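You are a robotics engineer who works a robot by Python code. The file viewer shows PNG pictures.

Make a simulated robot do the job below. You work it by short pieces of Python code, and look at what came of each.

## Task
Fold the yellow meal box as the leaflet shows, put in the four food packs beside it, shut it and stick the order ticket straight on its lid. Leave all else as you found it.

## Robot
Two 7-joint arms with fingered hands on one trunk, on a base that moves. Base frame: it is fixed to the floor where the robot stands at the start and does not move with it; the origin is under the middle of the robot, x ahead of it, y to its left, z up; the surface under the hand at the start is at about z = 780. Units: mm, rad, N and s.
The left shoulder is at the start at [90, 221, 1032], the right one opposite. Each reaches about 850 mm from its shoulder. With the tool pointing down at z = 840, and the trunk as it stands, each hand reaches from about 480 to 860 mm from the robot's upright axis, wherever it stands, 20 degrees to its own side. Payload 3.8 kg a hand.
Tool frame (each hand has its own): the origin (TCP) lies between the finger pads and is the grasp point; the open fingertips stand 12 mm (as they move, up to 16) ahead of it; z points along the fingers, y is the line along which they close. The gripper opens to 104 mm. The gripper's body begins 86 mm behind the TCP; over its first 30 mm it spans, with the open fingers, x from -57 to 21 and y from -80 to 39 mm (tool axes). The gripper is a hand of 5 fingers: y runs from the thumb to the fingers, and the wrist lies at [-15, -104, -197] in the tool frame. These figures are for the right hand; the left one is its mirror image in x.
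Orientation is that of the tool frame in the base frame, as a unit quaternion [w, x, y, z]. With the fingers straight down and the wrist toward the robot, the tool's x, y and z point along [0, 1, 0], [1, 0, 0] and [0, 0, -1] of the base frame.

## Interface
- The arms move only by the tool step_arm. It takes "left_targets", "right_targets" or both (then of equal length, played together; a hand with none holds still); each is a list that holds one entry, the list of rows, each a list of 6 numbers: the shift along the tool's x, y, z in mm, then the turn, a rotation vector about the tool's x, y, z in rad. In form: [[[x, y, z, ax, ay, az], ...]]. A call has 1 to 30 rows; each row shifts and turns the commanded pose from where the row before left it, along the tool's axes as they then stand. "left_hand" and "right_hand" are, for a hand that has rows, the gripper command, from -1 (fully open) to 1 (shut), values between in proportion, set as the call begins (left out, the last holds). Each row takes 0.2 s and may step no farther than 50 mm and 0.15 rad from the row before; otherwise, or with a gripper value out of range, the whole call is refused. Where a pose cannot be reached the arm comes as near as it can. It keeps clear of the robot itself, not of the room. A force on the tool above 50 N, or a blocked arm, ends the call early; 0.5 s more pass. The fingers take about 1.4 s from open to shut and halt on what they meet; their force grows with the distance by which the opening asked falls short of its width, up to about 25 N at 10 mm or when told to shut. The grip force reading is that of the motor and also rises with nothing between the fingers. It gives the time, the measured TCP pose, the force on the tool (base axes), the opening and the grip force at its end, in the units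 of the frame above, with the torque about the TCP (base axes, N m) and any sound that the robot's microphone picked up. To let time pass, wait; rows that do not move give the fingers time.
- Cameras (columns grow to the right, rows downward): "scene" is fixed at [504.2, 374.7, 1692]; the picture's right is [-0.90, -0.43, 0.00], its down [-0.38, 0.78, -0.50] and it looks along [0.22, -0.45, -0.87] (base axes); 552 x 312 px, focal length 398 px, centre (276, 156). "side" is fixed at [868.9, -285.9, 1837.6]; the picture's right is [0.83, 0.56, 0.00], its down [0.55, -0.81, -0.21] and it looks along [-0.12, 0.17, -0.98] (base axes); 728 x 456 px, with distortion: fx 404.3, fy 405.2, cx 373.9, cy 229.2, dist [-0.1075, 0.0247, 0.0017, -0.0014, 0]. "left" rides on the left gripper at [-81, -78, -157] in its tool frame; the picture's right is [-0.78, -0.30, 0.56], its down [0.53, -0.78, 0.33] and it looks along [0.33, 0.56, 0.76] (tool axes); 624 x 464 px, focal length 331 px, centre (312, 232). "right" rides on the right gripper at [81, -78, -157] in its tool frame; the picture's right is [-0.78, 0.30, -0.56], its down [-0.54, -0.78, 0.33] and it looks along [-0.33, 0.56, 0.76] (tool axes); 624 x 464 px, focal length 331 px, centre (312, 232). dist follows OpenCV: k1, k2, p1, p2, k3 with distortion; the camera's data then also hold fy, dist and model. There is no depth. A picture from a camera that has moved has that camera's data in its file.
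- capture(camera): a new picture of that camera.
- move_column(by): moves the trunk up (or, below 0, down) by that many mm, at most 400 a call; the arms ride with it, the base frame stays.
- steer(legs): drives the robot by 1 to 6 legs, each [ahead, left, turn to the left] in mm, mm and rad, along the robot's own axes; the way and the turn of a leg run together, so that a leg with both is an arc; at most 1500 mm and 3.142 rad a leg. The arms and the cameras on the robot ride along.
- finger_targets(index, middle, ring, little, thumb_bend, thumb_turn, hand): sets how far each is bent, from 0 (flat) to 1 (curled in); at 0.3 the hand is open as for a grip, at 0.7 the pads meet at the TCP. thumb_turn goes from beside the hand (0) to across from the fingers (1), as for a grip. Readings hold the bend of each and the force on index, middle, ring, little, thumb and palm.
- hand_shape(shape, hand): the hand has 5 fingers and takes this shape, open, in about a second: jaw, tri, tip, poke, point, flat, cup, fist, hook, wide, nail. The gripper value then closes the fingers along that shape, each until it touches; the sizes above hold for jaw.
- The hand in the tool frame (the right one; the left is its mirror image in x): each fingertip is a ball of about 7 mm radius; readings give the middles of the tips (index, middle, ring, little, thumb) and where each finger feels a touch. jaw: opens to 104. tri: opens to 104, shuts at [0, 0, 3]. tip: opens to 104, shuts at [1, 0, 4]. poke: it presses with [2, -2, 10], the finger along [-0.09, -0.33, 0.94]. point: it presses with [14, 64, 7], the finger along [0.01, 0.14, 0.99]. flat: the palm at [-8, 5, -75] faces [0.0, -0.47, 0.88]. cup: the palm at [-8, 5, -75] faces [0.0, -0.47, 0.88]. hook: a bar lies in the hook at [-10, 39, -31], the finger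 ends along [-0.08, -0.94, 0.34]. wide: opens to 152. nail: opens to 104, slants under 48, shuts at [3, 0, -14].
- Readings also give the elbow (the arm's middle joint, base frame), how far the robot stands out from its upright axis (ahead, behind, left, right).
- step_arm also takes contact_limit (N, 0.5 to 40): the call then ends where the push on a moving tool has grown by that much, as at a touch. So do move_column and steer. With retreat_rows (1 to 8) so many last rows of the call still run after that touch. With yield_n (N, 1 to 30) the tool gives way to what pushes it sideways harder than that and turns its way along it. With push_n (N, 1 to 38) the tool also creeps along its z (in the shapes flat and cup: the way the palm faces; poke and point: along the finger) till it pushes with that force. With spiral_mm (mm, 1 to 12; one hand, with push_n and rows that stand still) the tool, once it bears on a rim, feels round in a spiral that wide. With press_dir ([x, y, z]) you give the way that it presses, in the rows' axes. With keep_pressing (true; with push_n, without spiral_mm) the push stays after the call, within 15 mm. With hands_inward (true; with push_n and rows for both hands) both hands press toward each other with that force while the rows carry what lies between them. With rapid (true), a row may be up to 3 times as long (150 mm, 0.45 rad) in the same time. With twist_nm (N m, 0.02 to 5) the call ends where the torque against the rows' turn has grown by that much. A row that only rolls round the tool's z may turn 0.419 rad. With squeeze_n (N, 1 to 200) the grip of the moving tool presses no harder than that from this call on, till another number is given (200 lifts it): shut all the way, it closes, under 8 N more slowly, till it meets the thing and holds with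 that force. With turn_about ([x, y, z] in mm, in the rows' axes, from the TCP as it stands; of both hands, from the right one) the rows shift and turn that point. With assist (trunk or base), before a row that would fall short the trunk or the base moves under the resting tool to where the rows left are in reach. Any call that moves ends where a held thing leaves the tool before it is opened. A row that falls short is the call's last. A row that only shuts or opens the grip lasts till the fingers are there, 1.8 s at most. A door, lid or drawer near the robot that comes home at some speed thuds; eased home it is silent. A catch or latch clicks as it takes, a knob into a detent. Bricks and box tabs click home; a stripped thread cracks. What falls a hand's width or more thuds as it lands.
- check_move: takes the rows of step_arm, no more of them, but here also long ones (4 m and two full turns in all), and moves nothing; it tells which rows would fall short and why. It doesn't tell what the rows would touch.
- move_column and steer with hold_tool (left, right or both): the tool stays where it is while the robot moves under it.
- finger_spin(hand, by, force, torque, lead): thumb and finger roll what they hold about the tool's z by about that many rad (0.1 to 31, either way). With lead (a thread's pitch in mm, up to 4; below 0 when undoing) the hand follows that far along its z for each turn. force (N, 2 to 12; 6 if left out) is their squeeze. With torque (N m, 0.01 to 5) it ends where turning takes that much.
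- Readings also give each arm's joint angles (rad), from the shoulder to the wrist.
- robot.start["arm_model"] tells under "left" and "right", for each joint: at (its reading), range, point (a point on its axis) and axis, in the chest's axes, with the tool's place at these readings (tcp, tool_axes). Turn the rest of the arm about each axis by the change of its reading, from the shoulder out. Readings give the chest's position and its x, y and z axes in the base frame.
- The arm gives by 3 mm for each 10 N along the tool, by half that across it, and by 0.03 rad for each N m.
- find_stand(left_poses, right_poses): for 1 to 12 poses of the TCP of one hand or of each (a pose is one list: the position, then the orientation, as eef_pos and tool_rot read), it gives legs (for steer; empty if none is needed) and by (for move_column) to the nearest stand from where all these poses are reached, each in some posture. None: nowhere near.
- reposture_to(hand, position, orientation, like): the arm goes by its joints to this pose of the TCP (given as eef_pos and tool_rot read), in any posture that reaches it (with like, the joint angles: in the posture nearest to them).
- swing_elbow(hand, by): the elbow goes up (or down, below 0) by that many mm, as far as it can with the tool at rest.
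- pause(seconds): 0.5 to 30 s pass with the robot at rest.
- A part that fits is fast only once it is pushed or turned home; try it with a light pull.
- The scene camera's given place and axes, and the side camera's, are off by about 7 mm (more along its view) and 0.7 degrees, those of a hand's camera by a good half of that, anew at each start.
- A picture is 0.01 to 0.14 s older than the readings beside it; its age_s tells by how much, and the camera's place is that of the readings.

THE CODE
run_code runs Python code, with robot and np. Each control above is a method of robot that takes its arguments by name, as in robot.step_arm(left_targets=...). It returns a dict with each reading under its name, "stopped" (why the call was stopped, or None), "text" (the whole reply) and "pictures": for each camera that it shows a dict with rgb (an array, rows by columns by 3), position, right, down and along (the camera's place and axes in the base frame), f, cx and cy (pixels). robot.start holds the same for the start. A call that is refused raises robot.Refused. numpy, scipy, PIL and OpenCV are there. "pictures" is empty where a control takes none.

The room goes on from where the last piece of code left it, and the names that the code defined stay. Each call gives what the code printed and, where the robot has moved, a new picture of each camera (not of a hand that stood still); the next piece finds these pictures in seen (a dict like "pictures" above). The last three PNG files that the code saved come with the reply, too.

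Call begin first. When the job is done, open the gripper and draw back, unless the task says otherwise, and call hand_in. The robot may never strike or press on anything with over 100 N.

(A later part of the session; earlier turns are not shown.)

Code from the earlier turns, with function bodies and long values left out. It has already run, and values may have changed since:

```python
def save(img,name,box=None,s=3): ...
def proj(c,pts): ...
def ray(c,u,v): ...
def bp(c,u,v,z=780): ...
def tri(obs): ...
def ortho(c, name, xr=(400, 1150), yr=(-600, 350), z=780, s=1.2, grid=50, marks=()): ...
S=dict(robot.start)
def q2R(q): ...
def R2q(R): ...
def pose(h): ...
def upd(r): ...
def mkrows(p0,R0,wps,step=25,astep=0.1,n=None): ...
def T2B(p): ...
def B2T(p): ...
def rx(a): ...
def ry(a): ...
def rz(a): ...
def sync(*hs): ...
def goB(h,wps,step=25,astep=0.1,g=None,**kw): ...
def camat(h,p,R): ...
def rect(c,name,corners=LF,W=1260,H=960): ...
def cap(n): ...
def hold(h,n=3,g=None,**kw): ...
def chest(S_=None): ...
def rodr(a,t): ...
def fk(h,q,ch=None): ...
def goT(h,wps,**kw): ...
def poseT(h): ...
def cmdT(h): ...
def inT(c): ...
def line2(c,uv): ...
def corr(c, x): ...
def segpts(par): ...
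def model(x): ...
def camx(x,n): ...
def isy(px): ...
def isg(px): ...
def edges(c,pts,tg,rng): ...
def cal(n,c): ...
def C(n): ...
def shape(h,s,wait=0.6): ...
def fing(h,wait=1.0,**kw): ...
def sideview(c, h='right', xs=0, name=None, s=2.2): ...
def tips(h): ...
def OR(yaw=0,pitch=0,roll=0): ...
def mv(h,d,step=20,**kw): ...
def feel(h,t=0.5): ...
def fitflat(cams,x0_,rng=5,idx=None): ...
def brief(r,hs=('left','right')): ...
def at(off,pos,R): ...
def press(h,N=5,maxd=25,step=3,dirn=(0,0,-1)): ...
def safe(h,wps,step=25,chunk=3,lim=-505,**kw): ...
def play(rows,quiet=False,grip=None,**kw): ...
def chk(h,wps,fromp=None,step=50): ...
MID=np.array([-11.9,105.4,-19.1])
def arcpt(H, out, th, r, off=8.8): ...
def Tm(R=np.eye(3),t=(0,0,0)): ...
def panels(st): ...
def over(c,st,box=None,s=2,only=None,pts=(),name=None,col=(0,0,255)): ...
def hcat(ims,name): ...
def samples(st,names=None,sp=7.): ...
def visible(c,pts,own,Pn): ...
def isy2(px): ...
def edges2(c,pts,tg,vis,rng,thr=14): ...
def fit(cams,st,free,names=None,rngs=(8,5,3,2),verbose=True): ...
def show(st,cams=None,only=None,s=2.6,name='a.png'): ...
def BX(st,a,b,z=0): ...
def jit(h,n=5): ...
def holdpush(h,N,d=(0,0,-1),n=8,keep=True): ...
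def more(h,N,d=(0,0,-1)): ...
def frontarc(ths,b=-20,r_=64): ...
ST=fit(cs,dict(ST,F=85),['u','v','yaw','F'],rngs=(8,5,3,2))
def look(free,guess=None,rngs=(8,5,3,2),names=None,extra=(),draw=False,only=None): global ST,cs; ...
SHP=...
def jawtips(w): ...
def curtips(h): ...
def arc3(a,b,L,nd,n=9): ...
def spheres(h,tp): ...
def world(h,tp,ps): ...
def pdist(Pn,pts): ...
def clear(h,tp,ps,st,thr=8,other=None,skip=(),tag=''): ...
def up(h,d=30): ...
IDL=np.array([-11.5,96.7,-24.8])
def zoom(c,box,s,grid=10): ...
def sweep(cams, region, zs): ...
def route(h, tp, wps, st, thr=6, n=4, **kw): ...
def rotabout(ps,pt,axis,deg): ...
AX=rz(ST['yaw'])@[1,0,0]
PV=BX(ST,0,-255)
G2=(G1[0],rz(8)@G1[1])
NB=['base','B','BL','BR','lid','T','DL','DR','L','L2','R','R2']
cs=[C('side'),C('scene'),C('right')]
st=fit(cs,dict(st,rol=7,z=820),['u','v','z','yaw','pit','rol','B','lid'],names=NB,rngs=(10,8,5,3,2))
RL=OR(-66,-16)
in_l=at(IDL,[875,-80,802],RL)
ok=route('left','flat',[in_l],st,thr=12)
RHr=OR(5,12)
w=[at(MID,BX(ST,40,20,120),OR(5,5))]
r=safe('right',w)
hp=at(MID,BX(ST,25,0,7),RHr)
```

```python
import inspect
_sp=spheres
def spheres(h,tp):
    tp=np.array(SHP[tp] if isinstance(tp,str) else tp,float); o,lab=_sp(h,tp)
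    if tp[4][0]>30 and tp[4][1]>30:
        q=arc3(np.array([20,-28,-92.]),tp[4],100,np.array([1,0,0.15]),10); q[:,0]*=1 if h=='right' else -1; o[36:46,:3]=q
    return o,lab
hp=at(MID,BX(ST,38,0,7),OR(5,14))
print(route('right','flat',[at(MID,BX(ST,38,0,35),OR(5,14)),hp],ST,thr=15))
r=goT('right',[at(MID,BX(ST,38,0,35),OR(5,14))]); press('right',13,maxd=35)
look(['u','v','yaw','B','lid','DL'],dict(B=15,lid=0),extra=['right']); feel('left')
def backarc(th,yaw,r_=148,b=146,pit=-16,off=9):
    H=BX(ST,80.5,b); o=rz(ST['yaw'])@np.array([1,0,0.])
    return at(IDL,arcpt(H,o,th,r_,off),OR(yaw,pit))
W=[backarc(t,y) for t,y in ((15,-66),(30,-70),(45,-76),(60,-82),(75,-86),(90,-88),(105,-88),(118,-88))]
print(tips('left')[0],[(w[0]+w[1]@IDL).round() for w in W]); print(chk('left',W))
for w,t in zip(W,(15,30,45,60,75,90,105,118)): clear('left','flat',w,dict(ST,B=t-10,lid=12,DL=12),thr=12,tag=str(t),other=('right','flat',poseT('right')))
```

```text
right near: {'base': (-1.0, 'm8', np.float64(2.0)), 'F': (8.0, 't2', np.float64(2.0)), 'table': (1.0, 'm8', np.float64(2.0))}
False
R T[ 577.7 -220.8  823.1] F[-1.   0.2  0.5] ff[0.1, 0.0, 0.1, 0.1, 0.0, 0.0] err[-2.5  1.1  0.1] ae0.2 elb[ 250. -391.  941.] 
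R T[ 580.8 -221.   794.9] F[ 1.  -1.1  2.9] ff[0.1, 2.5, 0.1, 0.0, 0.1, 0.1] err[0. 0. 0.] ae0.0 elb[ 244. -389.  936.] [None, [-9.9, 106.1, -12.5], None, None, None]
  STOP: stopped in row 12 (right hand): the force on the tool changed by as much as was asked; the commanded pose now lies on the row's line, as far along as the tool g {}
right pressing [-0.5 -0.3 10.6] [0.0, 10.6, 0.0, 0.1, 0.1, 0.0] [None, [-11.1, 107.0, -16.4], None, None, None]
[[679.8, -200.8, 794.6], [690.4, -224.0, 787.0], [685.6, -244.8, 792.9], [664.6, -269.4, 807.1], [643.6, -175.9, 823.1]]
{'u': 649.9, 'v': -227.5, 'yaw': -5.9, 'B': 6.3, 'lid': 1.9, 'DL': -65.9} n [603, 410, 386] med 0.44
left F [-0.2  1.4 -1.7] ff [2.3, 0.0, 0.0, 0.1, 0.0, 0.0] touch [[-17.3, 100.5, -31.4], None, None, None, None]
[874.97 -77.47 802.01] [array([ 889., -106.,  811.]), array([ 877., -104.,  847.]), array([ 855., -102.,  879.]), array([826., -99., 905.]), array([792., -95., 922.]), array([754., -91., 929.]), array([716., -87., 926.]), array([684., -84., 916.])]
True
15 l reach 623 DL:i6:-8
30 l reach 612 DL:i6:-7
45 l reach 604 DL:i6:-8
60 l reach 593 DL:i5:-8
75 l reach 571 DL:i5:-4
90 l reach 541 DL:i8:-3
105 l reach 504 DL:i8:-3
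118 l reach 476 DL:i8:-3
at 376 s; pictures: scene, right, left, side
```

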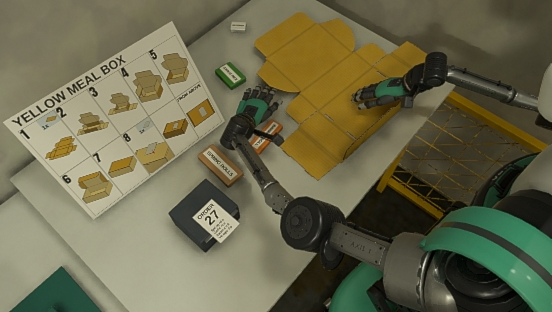

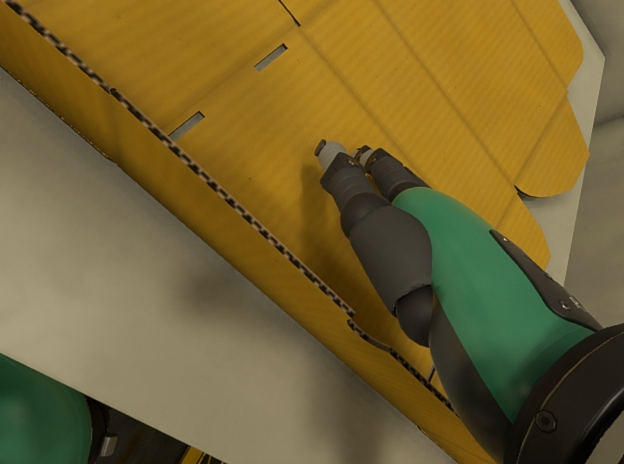

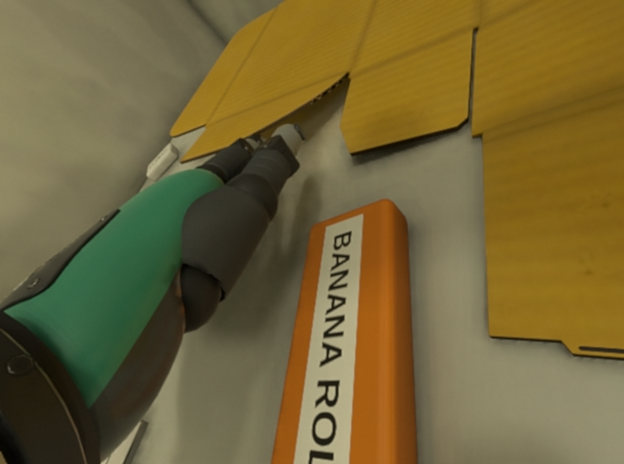

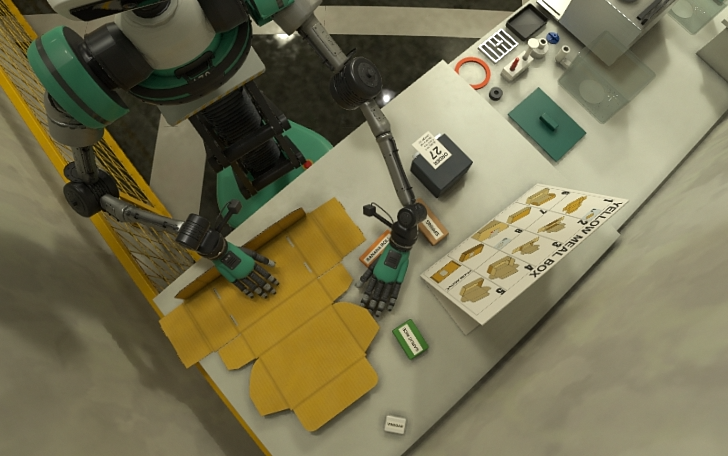

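```python
ST['DL']=14; more('right',16)
w=[at(IDL,[876,-108,806],OR(-58,-18))]
clear('left','flat',w[0],dict(ST,B=8,lid=4),thr=12)
if chk('left',w):
    r=goT('left',w,step=8); feel('left')
    look(['u','v','yaw','B','lid'],dict(B=9,lid=3),draw=True,names=['base','B','BL','BR','lid','T','DR','L','L2','R','R2'])
```

```text
right pressing [-1.2 -2.  15.5] [0.0, 15.5, 0.0, 0.0, 0.0, 0.1]
 l reach 589 DL:i6:-9
L T[842.2 -27.9 752.9] F[-0.   1.8 -2. ] ff[2.2, 0.1, 0.1, 0.0, 0.1, 0.0] err[1.1 2.5 0.4] ae0.5 elb[ 490.  265. 1001.] [[-14.0, 87.8, -37.8], None, None, None, None]
left F [ 0.4  1.7 -1.2] ff [2.4, 0.0, 0.0, 0.1, 0.0, 0.1] touch [[-13.7, 87.2, -36.9], None, None, None, None]
{'u': 651.4, 'v': -228.8, 'yaw': -8.3, 'B': 7.1, 'lid': 1.4} n [482, 332] med 0.41
at 384 s; pictures: scene, left, side, a.png
```

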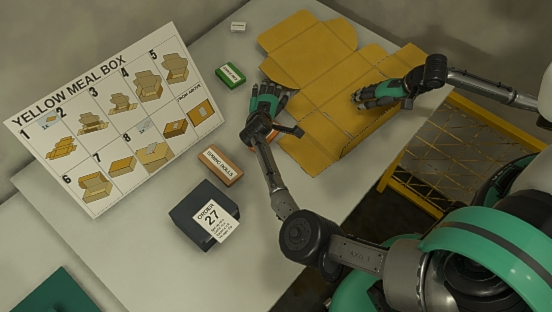

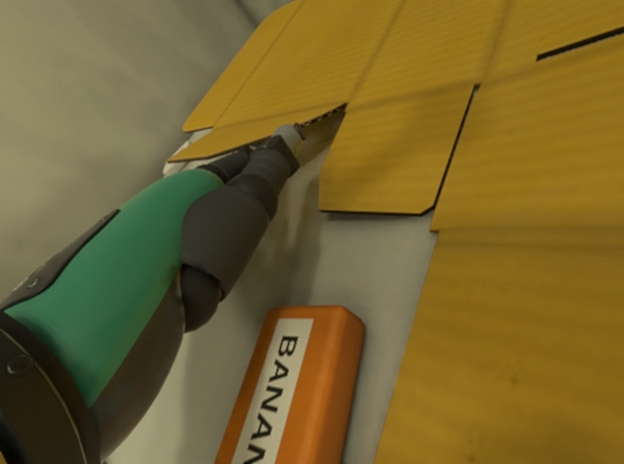

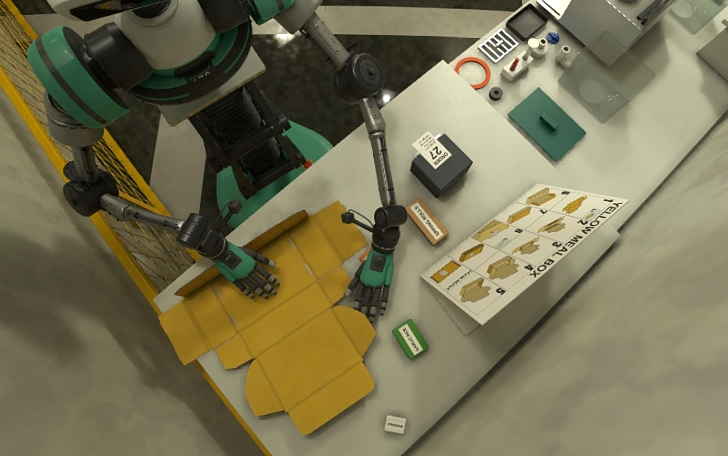

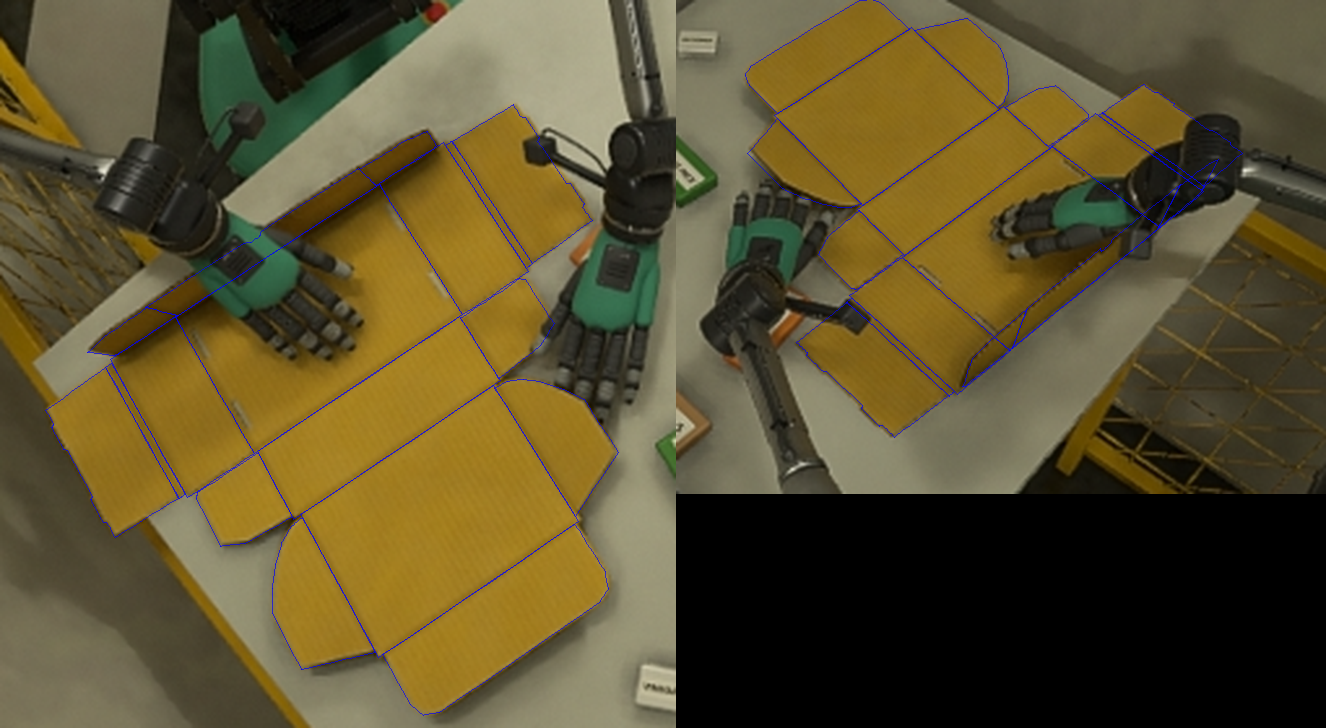

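```python
NBK=['base','B','BL','BR','lid','T','DR','L','L2','R','R2']
for th,yaw,pit in ((24,-60,-26),(36,-64,-30),(50,-72,-30)):
    w=backarc(th,yaw,r_=135,b=140,pit=pit)
    if not chk('left',[w]): break
    r=goT('left',[w],step=8,quiet=True); feel('left')
    look(['u','v','yaw','B','lid'],dict(B=th-7),names=NBK,rngs=(14,10,6,3,2)); print(rz(-ST['yaw'])@(tips('left')[0]-BX(ST,0,0)))
show(ST,cs)
```

```text
left F [-0.5  2.3 -1.8] ff [2.9, 0.0, 0.0, 0.1, 0.0, 0.0] touch [[-16.3, 101.7, -29.2], None, None, None, None]
{'u': 651.5, 'v': -228.7, 'yaw': -8.3, 'B': 10.8, 'lid': 1.6} n [501, 341] med 0.42
[207.33 142.63  46.48]
left F [ 0.8  1.9 -2.7] ff [3.5, 0.0, 0.0, 0.1, 0.0, 0.1] touch [[-16.5, 104.2, -23.2], None, None, None, None]
{'u': 651.5, 'v': -228.9, 'yaw': -8.3, 'B': 21.3, 'lid': 5.2} n [512, 332] med 0.41
[193.54 142.12  72.03]
left F [ 1.8  1.9 -2.5] ff [3.0, 0.0, 0.0, 0.0, 0.0, 0.1] touch [[-16.7, 105.6, -27.9], None, None, None, None]
{'u': 651.6, 'v': -228.9, 'yaw': -8.2, 'B': 32.4, 'lid': 6.6} n [518, 352] med 0.43
[175.82 141.76  99.81]
at 389 s; pictures: scene, left, side, a.png
```

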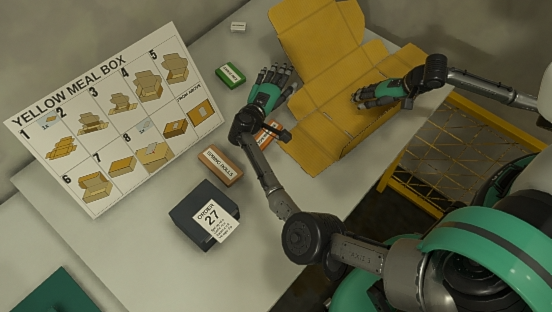

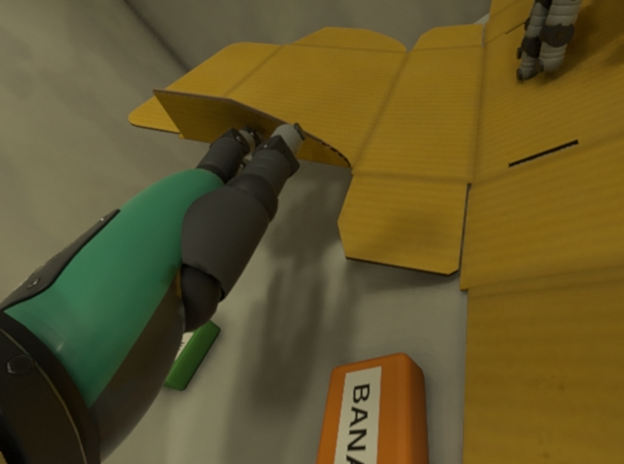

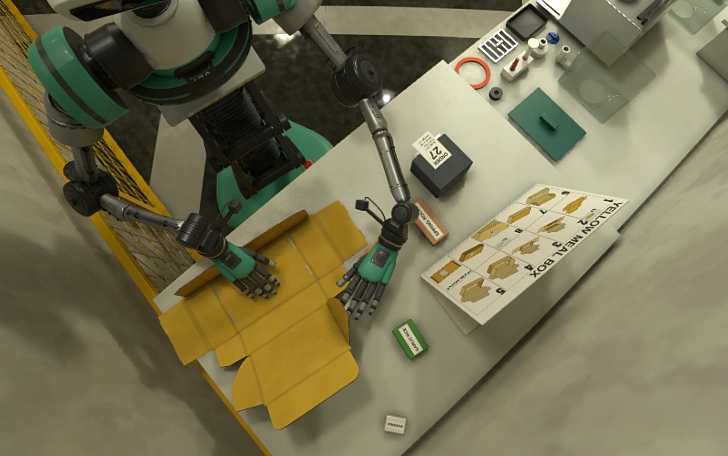

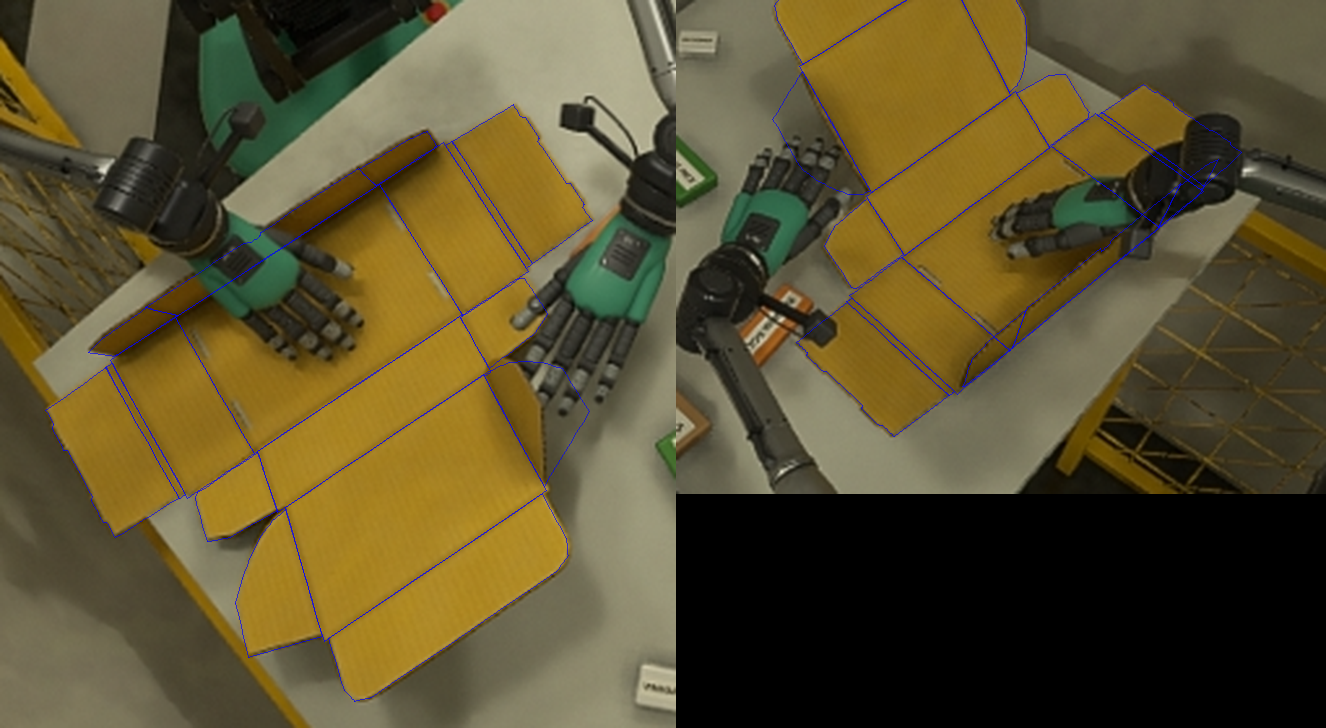

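```python
for pt,yaw,pit in (((200,152,60),-64,-26),((212,165,30),-60,-18),((215,190,24),-60,-16)):
    w=at(IDL,BX(ST,*pt),OR(yaw,pit))
    if not route('left','flat',[w],dict(ST,B=0,lid=0,DL=0),thr=3): print('skip'); break
    r=goT('left',[w],step=10,quiet=True); feel('left')
look(['u','v','yaw','B','lid','DL'],dict(B=8,lid=0,DL=25),rngs=(10,6,3,2),extra=['left'],draw=True)
print([(rz(-ST['yaw'])@(p-BX(ST,0,0))).round() for p in panels(ST)['lid'][1]])
```

```text
left F [-0.1  0.4 -0.8] ff [0.6, 0.0, 0.0, 0.0, 0.0, 0.0] touch [[-16.7, 99.9, -29.7], None, None, None, None]
left F [ 0.2 -0.1  0.4] ff [0.0, 0.0, 0.0, 0.0, 0.0, 0.0] touch None
left F [-0.2  0.4  0.4] ff [0.0, 0.1, 0.1, 0.0, 0.1, 0.1] touch None
{'u': 651.0, 'v': -228.3, 'yaw': -8.3, 'B': 9.2, 'lid': -2.3, 'DL': 32.6} n [641, 451, 156] med 0.44
[array([ 157., -112.,   12.]), array([ 310., -112.,   31.]), array([310., 112.,  31.]), array([157., 112.,  12.])]
at 395 s; pictures: scene, left, side
```

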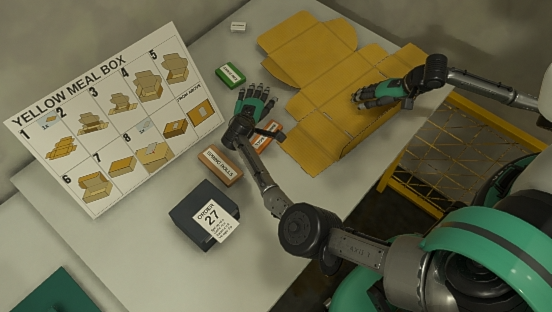

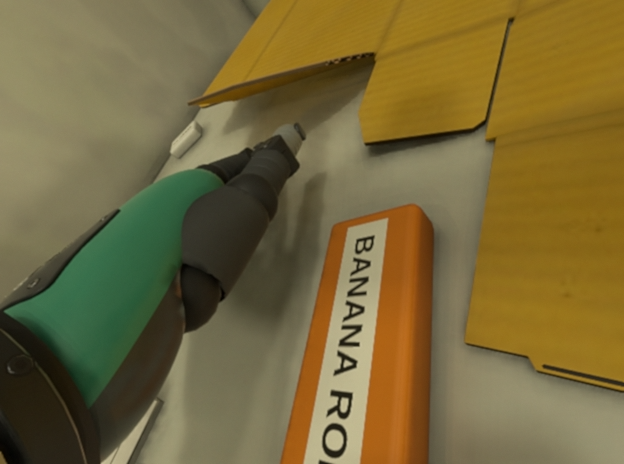

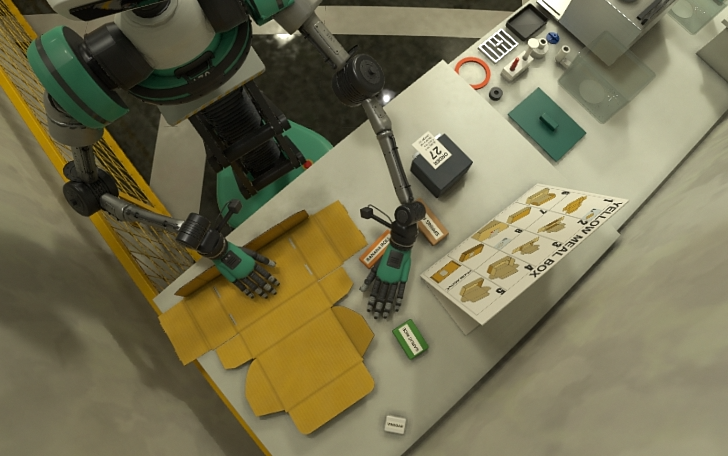

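```python
r=mv('left',[0,0,15],quiet=True)
fing('left',thumb_bend=0.0,thumb_turn=0.0,wait=1.5)
TL=curtips('left')
RL=OR(-62,-18,4); print((np.array(S['left_fingertips'])@RL.T)[:,2])
w=[at(IDL,BX(ST,222,170,14),RL),at(IDL,BX(ST,228,100,9),RL)]
print(route('left',TL,w,ST,thr=10,other=('right','flat',poseT('right')))); clear('left',TL,w[-1],ST)
```

```text
left [0.04, 0.03, 0.0, 0.01, 0.0, 0.02] [[-10.8, 90.5, -17.1], [10.4, 100.0, -12.1], [31.5, 97.2, -24.2], [55.6, 75.5, -35.6], [-106.3, -47.2, -89.7]]
[43.47 43.07 55.09 60.79 63.46]
left near: {'banana': (-16.0, 't2', np.float64(1.0)), 'L2': (-9.0, 't5', np.float64(1.25)), 'table': (-12.0, 't5', np.float64(2.0)), 'L': (-10.0, 't6', np.float64(1.75)), 'L1': (-10.0, 't6', np.float64(1.75)), 'BL': (-12.0, 't3', np.float64(2.0)), 'lid': (4.0, 'i6', np.float64(2.0)), 'DL': (2.0, 'i1', np.float64(2.0))}
False
 l reach 625 BL:t3:-12 L:t6:-10 L1:t5:1 L2:t5:8 lid:i6:4 DL:i1:2 table:t5:-12
at 398 s; pictures: scene, left, side
```

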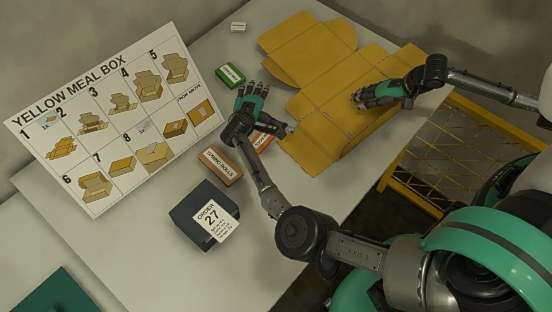

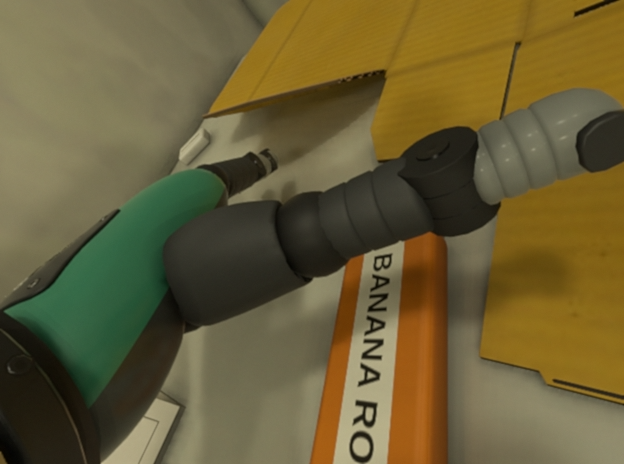

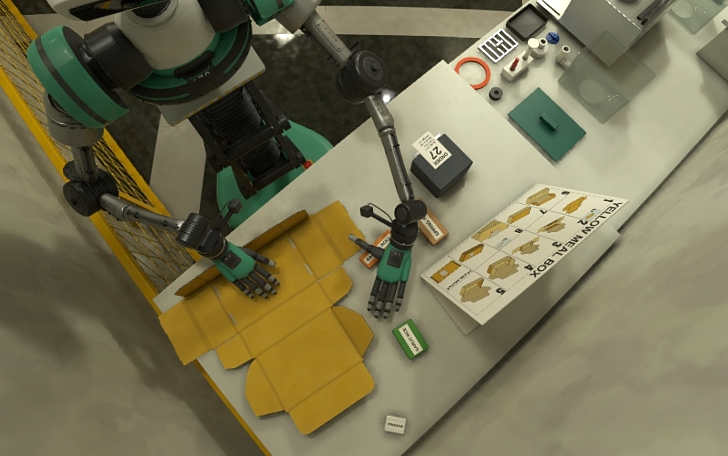

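```python
_sp2=spheres
def spheres(h,tp):
    tp=np.array(SHP[tp] if isinstance(tp,str) else tp,float); o,lab=_sp2(h,tp)
    if tp[4][0]>85:
        q=np.linspace([22,-33,-93.],tp[4],10); q[:,0]*=1 if h=='right' else -1; o[36:46,:3]=q
    return o,lab
fing('left',index=0,middle=0,ring=0,little=0,wait=1.0)
TL=curtips('left'); IDL=np.array(S['left_fingertips'][0])
RL=OR(-54,-17,1); print((np.array(S['left_fingertips'])@RL.T)[:,2])
w=[at(IDL,BX(ST,205,170,16),RL),at(IDL,BX(ST,232,100,11),RL)]
print(route('left',TL,w,ST,thr=10,other=('right','flat',poseT('right')))); clear('left',TL,w[-1],ST)
```

```text
left [0.01, 0.0, 0.0, 0.01, 0.0, 0.02] [[-11.7, 95.2, -24.6], [10.6, 105.1, -20.0], [31.5, 97.2, -24.2], [55.6, 75.5, -35.6], [-106.3, -47.2, -89.7]]
[51.16 50.03 52.08 57.04 70.19]
left near: {'table': (4.0, 'm8', np.float64(2.0)), 'banana': (7.0, 't1', np.float64(1.25)), 'DL': (-10.0, 'i2', np.float64(2.0)), 'lid': (-6.0, 'i6', np.float64(2.0))}
False
 l reach 612 lid:i6:-6 DL:i2:-10 table:m8:4
at 400 s; pictures: scene, side
```

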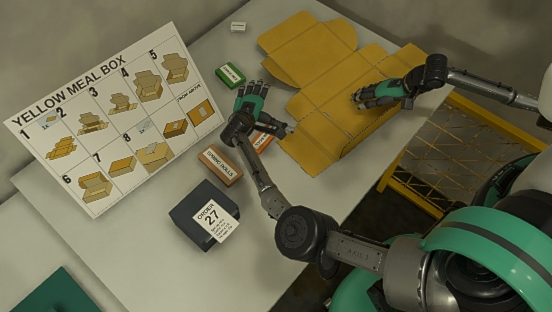

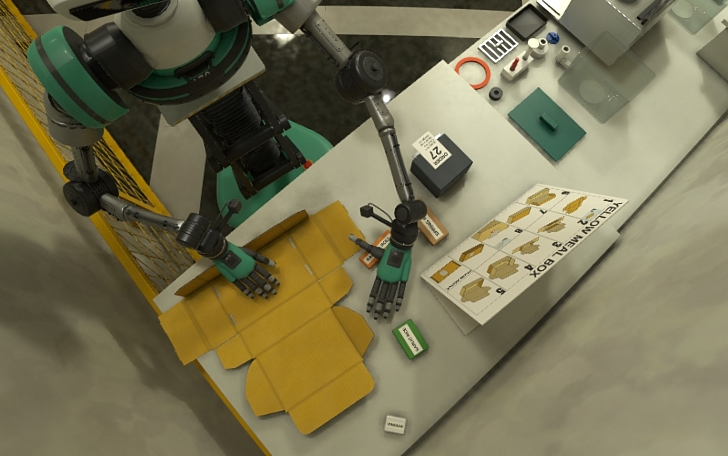

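```python
up('right',40)
r=upd(robot.steer(legs=[[25,0,-0.2]],hold_tool='both')); sync(); brief(r); print(r['robot x, y, heading'],[B2T(fk(h,S[h+'_joint angles'])[2][1]).round() for h in ('left','right')])
look(['u','v','yaw','B','lid','DL'],rngs=(6,3,2))
hp=at(MID,BX(ST,38,55,7),OR(5,14))
print(route('right','flat',[at(MID,BX(ST,38,55,30),OR(5,14)),hp],ST,thr=15,other=('left',TL,poseT('left'))))
RL=OR(-72,-17,1)
w=[at(IDL,BX(ST,240,190,18),RL),at(IDL,BX(ST,255,100,10),RL)]
print(route('left',TL,w,ST,thr=10,other=('right','flat',hp))); clear('left',TL,w[-1],ST)
```

```text
L T[859.8  12.9 768.5] F[0.5 0.1 0.1] ff[0.0, 0.0, 0.0, 0.0, 0.1, 0.1] err[0. 0. 0.] ae0.0 elb[ 532.  328. 1015.] 
R T[ 579.  -218.7  817. ] F[0.  0.4 0.4] ff[0.0, 0.0, 0.0, 0.0, 0.0, 0.0] err[0. 0. 0.] ae0.0 elb[ 246. -370.  929.] 
[197.7, -43.1, -0.594] [array([ 317.,  198., 1168.]), array([ 166., -217., 1168.])]
{'u': 639.6, 'v': -228.4, 'yaw': -8.3, 'B': 2.7, 'lid': -3.9, 'DL': 32.2} n [648, 514] med 0.59
right near: {'base': (-1.0, 'm8', np.float64(2.0)), 'table': (1.0, 'm8', np.float64(2.0)), 'F': (7.0, 't2', np.float64(2.0))}
False
left near: {'rice': (3.0, 'l8', np.float64(1.25)), 'DL': (-10.0, 'm1', np.float64(2.0)), 'table': (3.0, 'm8', np.float64(2.0)), 'banana': (7.0, 't3', np.float64(1.5)), 'lid': (-0.0, 'm8', np.float64(2.0))}
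False
 l reach 614 lid:m8:-0 DL:m1:-10 table:m8:3
at 404 s; pictures: scene, right, side
```

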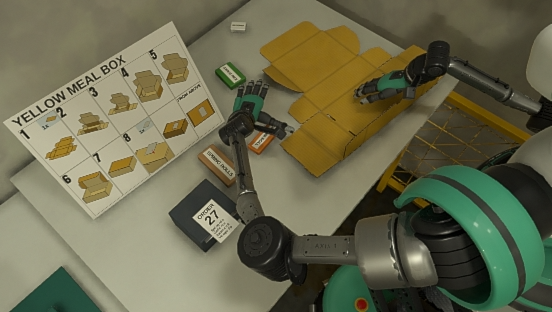

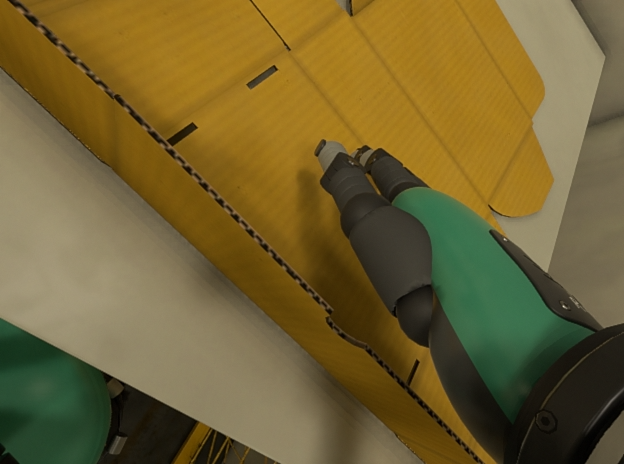

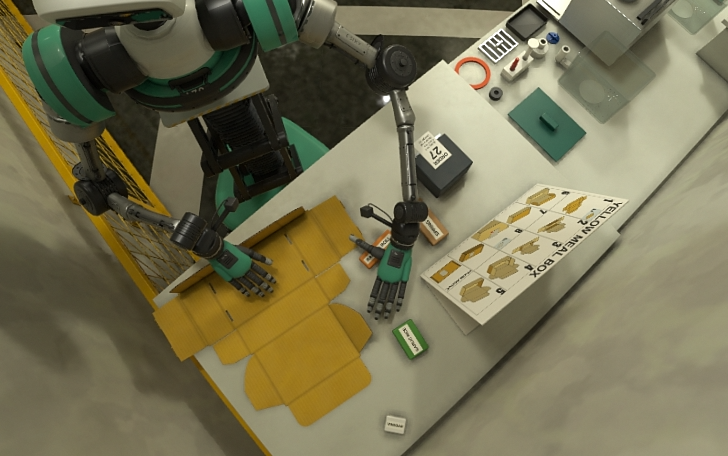

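```python
r=mv('right',[0,0,20],quiet=True)
r=goT('right',[at(MID,BX(ST,44,55,55),OR(5,14)),at(MID,BX(ST,44,55,25),OR(5,14))],quiet=True); press('right',15,maxd=30)
look(['u','v','yaw','B','lid','DL'],dict(B=9,lid=-2),rngs=(10,6,3,2),extra=['left'])
print(rz(-ST['yaw'])@(tips('right')[1]-BX(ST,0,0)))
RL=OR(-72,-18,1)
w=[at(IDL,BX(ST,235,190,18),RL),at(IDL,BX(ST,252,97,10),RL)]
print(route('left',TL,w,ST,thr=10,other=('right','flat',poseT('right')))); clear('left',TL,w[-1],ST)
```

```text
R T[ 584.6 -178.8  794.3] F[-0.3  0.   1.1] ff[0.1, 1.3, 0.0, 0.0, 0.0, 0.0] err[0. 0. 0.] ae0.0 elb[ 251. -347.  922.] [None, [-10.0, 108.3, -14.0], None, None, None]
  STOP: stopped in row 9 (right hand): the force on the tool changed by as much as was asked; the commanded pose now lies on the row's line, as far along as the tool go {}
right pressing [-2.9 -1.  12.6] [0.1, 12.7, 0.0, 0.0, 0.0, 0.0] [None, [-10.8, 108.4, -16.2], None, None, None]
[[682.4, -158.6, 795.3], [694.3, -180.9, 788.1], [688.3, -202.6, 793.5], [667.8, -226.5, 806.5], [645.8, -133.8, 823.2]]
{'u': 638.8, 'v': -226.7, 'yaw': -8.6, 'B': 9.0, 'lid': -3.5, 'DL': 33.1} n [658, 477, 168] med 0.5
[48.03 53.63  7.07]
left near: {'banana': (4.0, 't3', np.float64(1.5)), 'rice': (8.0, 'l8', np.float64(1.25)), 'table': (3.0, 'm8', np.float64(2.0)), 'lid': (-6.0, 'i6', np.float64(2.0)), 'DL': (-8.0, 'i6', np.float64(2.0))}
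False
 l reach 614 lid:i6:-6 DL:i6:-8 table:m8:3
at 416 s; pictures: scene, right, side
```

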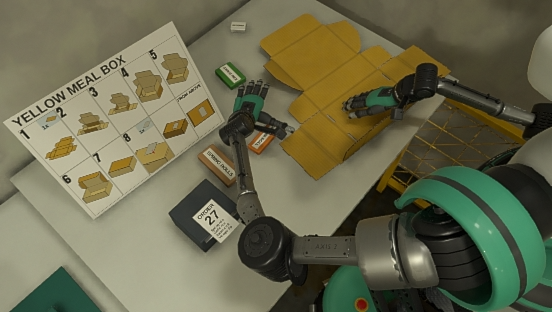

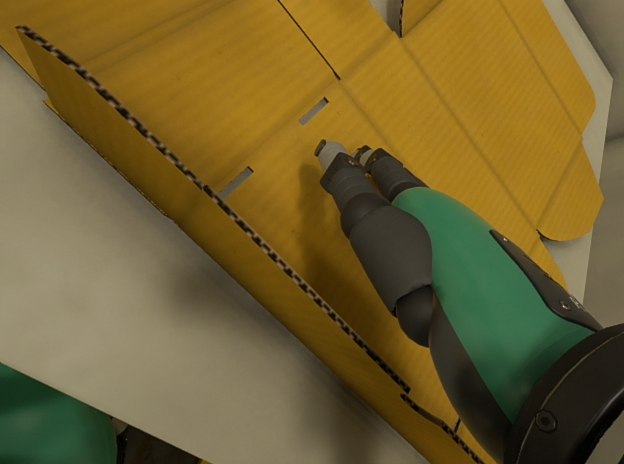

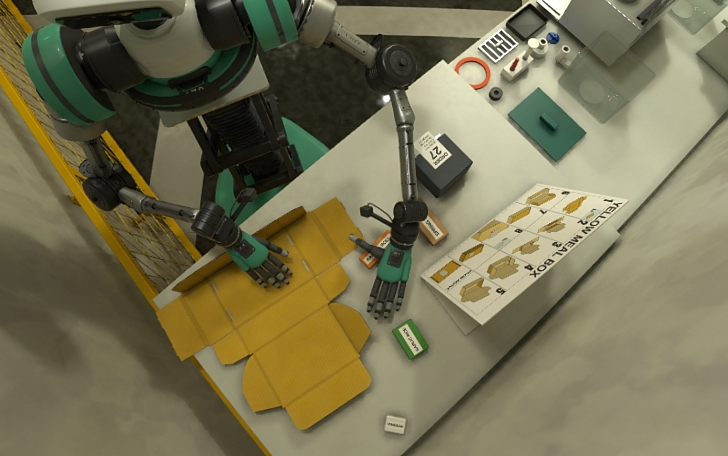

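```python
w=[at(IDL,BX(ST,232,190,22),RL),at(IDL,BX(ST,245,135,12),RL),at(IDL,BX(ST,250,95,10),RL)]
r=goT('left',w,step=10,contact_limit=5); feel('left')
look(['u','v','yaw','B','lid'],rngs=(6,3,2),names=NBK); print(rz(-ST['yaw'])@(tips('left')[0]-BX(ST,0,0)))
for th,yaw,pit in ((20,-74,-26),(40,-78,-32)):
    w=backarc(th,yaw,r_=165,b=88,pit=pit)
    if not chk('left',[w]): break
    r=goT('left',[w],step=8,quiet=True); feel('left')
    look(['u','v','yaw','B','lid'],dict(B=th-3),names=NBK,rngs=(14,10,6,3,2)); print(rz(-ST['yaw'])@(tips('left')[0]-BX(ST,0,0)))
```

```text
L T[884.4 -87.8 738.1] F[0.4 0.4 0.5] ff[0.3, 0.0, 0.0, 0.0, 0.0, 0.0] err[-1.7 -0.2 -0.3] ae0.3 elb[ 560.  190. 1006.] [[-13.5, 81.4, -53.3], None, None, None, None]
left F [ 0.4  0.4 -0.1] ff [1.1, 0.0, 0.1, 0.0, 0.0, 0.0] touch [[-13.0, 91.2, -14.5], None, None, None, None]
{'u': 639.5, 'v': -226.5, 'yaw': -8.6, 'B': 12.6, 'lid': -3.2} n [512, 347] med 0.48
[246.88  95.17   5.68]
left F [ 0.9  0.4 -1.1] ff [1.7, 0.1, 0.0, 0.1, 0.0, 0.1] touch [[-14.8, 76.0, -49.1], None, None, None, None]
{'u': 639.6, 'v': -227.2, 'yaw': -8.5, 'B': 25.8, 'lid': 1.9} n [520, 382] med 0.46
[240.32  87.55  49.98]
left F [ 1.8  0.3 -0.7] ff [2.0, 0.0, 0.1, 0.0, 0.1, 0.0] touch [[-21.1, 72.8, -45.6], None, None, None, None]
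{'u': 639.5, 'v': -227.6, 'yaw': -8.6, 'B': 40.3, 'lid': 6.7} n [506, 371] med 0.41
[207.4   86.49  90.95]
at 427 s; pictures: scene, left, side
```

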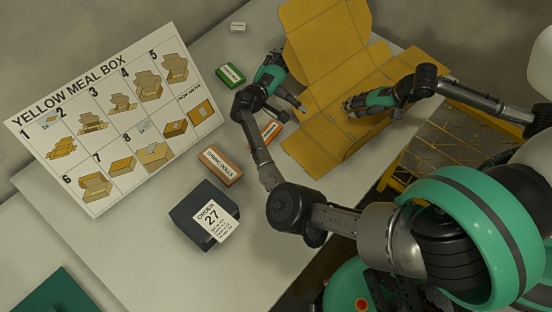

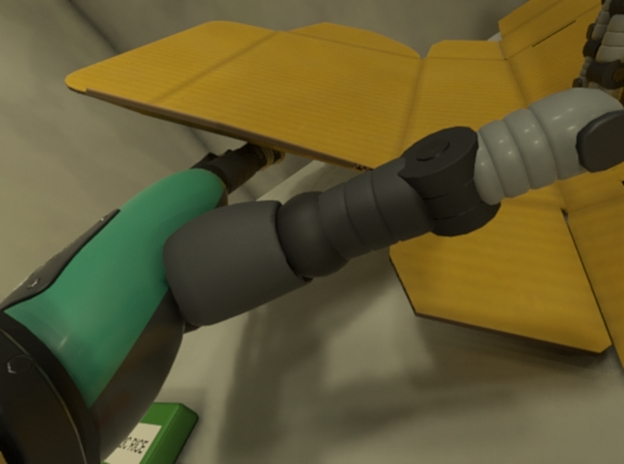

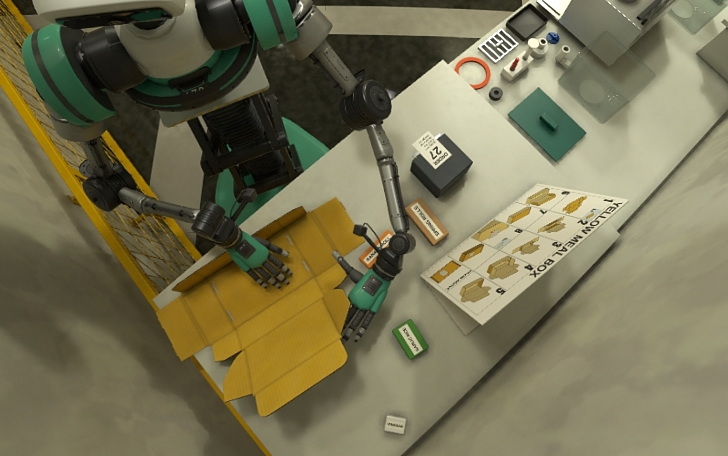

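```python
plan=[(55,-84,-34,150),(72,-88,-34,135),(90,-90,-34,125),(105,-90,-34,120)]
W=[backarc(t,y,r_=rr,b=78,pit=p) for t,y,p,rr in plan]
for w,(t,*_) in zip(W,plan):
    clear('left',TL,w,dict(ST,B=t-2,lid=6),thr=12,tag=str(t),other=('right','flat',poseT('right')))
clear('right','flat',poseT('right'),dict(ST,B=106,lid=7),thr=30)
if chk('left',W):
  for w,(t,*_) in zip(W,plan):
    r=goT('left',[w],step=10,quiet=True); feel('left')
    look(['u','v','yaw','B','lid'],dict(B=t),names=NBK,rngs=(14,10,6,3,2))
  show(ST,cs)
```

```text
55 l reach 571 lid:i5:-7 DL:i5:-6
72 l reach 545 lid:i5:-5 DL:i5:-5
90 l reach 516 lid:i5:-2 DL:i5:-2
105 l reach 492 lid:i5:-1 DL:i5:-1
 r reach 395 base:m8:-2 F:t1:5 B:m8:23 table:m8:0
left F [ 1.8  0.6 -0.8] ff [2.4, 0.0, 0.0, 0.0, 0.1, 0.0] touch [[-18.9, 67.5, -53.3], None, None, None, None]
{'u': 639.2, 'v': -227.6, 'yaw': -8.6, 'B': 58.1, 'lid': 4.7} n [486, 376] med 0.41
left F [ 1.5 -0.  -1.2] ff [2.0, 0.0, 0.0, 0.0, 0.1, 0.0] touch [[-20.8, 66.9, -53.5], None, None, None, None]
{'u': 638.8, 'v': -226.9, 'yaw': -8.6, 'B': 81.0, 'lid': -6.4} n [539, 370] med 0.41
left F [ 1.8 -0.1 -0.6] ff [1.6, 0.0, 0.1, 0.0, 0.0, 0.1] touch [[-18.4, 70.7, -52.0], None, None, None, None]
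{'u': 637.3, 'v': -226.5, 'yaw': -8.8, 'B': 81.2, 'lid': -0.2} n [572, 327] med 0.32
left F [ 1.3 -0.1 -0.2] ff [1.5, 0.0, 0.0, 0.1, 0.0, 0.0] touch [[-18.8, 68.4, -51.4], None, None, None, None]
{'u': 639.8, 'v': -226.7, 'yaw': -8.6, 'B': 105.5, 'lid': 3.8} n [311, 396] med 0.48
at 437 s; pictures: scene, left, side, a.png
```

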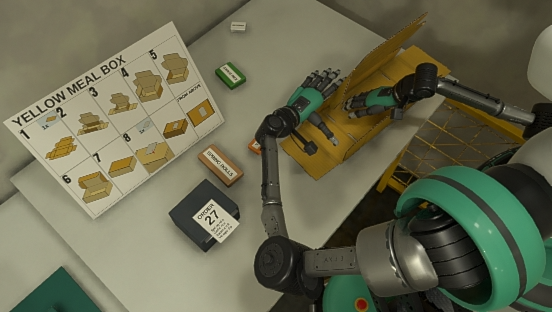

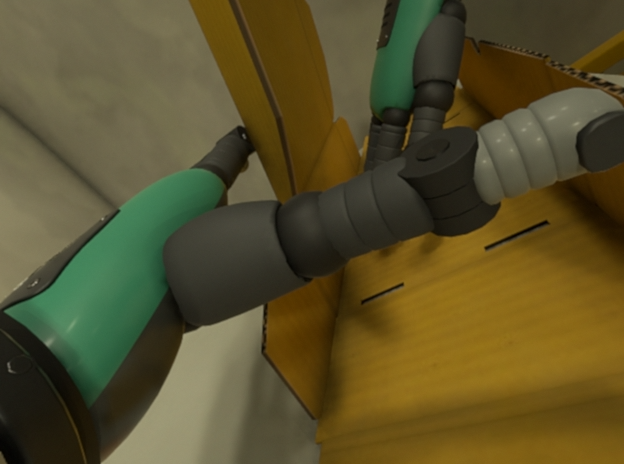

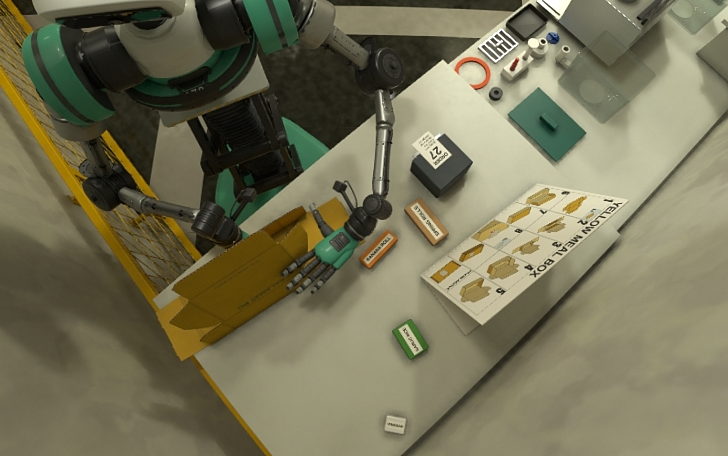

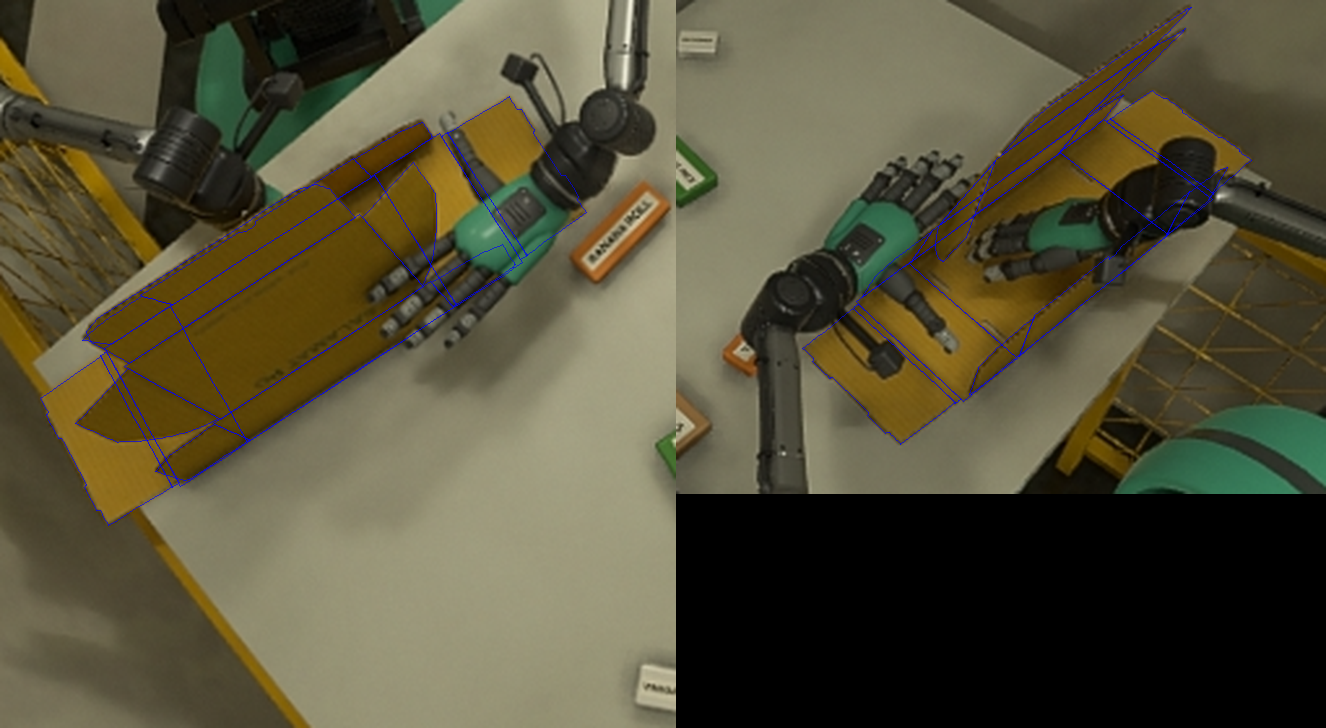

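```python
plan=[(106,-92,-30,100),(118,-92,-28,98),(129,-92,-28,98)]
W=[backarc(t,y,r_=rr,b=72,pit=p) for t,y,p,rr in plan]
for w,(t,*_) in zip(W,plan):
    clear('left',TL,w,dict(ST,B=t-1,lid=2),thr=12,tag=str(t),other=('right','flat',poseT('right')))
    clear('right','flat',poseT('right'),dict(ST,B=t-1,lid=2),thr=12)
if chk('left',W):
  for w,(t,*_) in zip(W[:2],plan):
    r=goT('left',[w],step=8,quiet=True); feel('left')
    look(['u','v','yaw','B','lid'],dict(B=t,lid=2),names=NBK,rngs=(8,6,3,2))
  feel('right')
```

```text
106 l reach 505 lid:i4:-1 DL:i4:-1
 r reach 396 base:m8:-3 F:t1:4 table:m8:-1
118 l reach 488 lid:i8:0 DL:i4:2
 r reach 396 base:m8:-3 F:t1:4 table:m8:-1
129 l reach 478 lid:i8:0 DL:i4:4
 r reach 396 base:m8:-3 F:t1:4 lid:wrist:-1 T:wrist:-26 table:m8:-1
left F [1.1 0.4 0.3] ff [1.1, 0.0, 0.0, 0.1, 0.1, 0.0] touch [[-13.3, 63.8, -53.5], None, None, None, None]
{'u': 640.1, 'v': -227.0, 'yaw': -8.3, 'B': 119.2, 'lid': -19.7} n [266, 387] med 0.55
left F [ 0.7 -0.3  0.5] ff [1.2, 0.1, 0.1, 0.0, 0.1, 0.0] touch [[-16.3, 62.1, -51.2], None, None, None, None]
{'u': 639.4, 'v': -226.1, 'yaw': -8.6, 'B': 112.3, 'lid': 3.3} n [290, 417] med 0.48
right F [ 1.  -0.3 12.4] ff [0.0, 12.4, 0.1, 0.0, 0.0, 0.1] touch [None, [-9.7, 107.3, -15.3], None, None, None]
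at 441 s; pictures: scene, left, side
```

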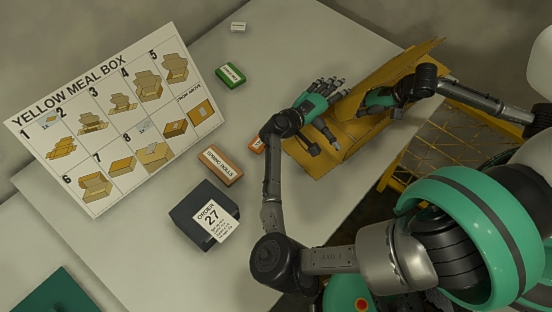

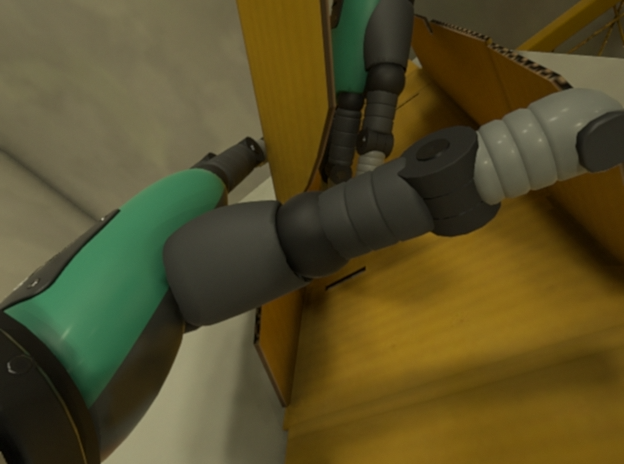

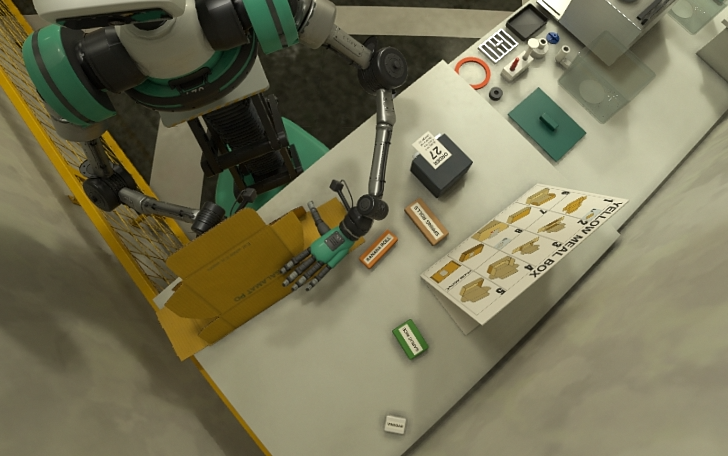

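```python
r=goT('left',[backarc(t,-92,r_=96,b=72,pit=-28) for t in (125,133)],step=6,quiet=True); feel('left'); feel('right')
look(['u','v','yaw','B','lid','T'],dict(B=128,lid=-3),names=NBK,rngs=(8,6,3,2)); show(ST,cs,name='b.png'); ST['T']=0
r=goT('left',[backarc(t,-90,r_=98,b=75,pit=-28) for t in (115,95,76)],step=10,quiet=True); feel('left',1)
look(['u','v','yaw','B','lid'],dict(B=88,lid=0),names=NBK,rngs=(14,10,6,3,2),extra=['left'],draw=True)
```

```text
left F [ 4.1 -0.6  2.6] ff [6.2, 0.0, 0.1, 0.1, 0.0, 0.0] touch [[-17.6, 63.9, -51.1], None, None, None, None]
right F [-0.4 -0.  12.8] ff [0.0, 12.5, 0.0, 0.1, 0.0, 0.0] touch [None, [-10.4, 107.1, -16.2], None, None, None]
{'u': 639.2, 'v': -226.6, 'yaw': -8.6, 'B': 115.3, 'lid': 21.5, 'T': -25.1} n [283, 349] med 0.4
left F [-0.2  0.1 -0. ] ff [0.0, 0.1, 0.0, 0.1, 0.0, 0.0] touch None
{'u': 636.3, 'v': -226.7, 'yaw': -8.6, 'B': 93.7, 'lid': -10.5} n [356, 383, 199] med 0.51
at 448 s; pictures: scene, left, side, b.png
```

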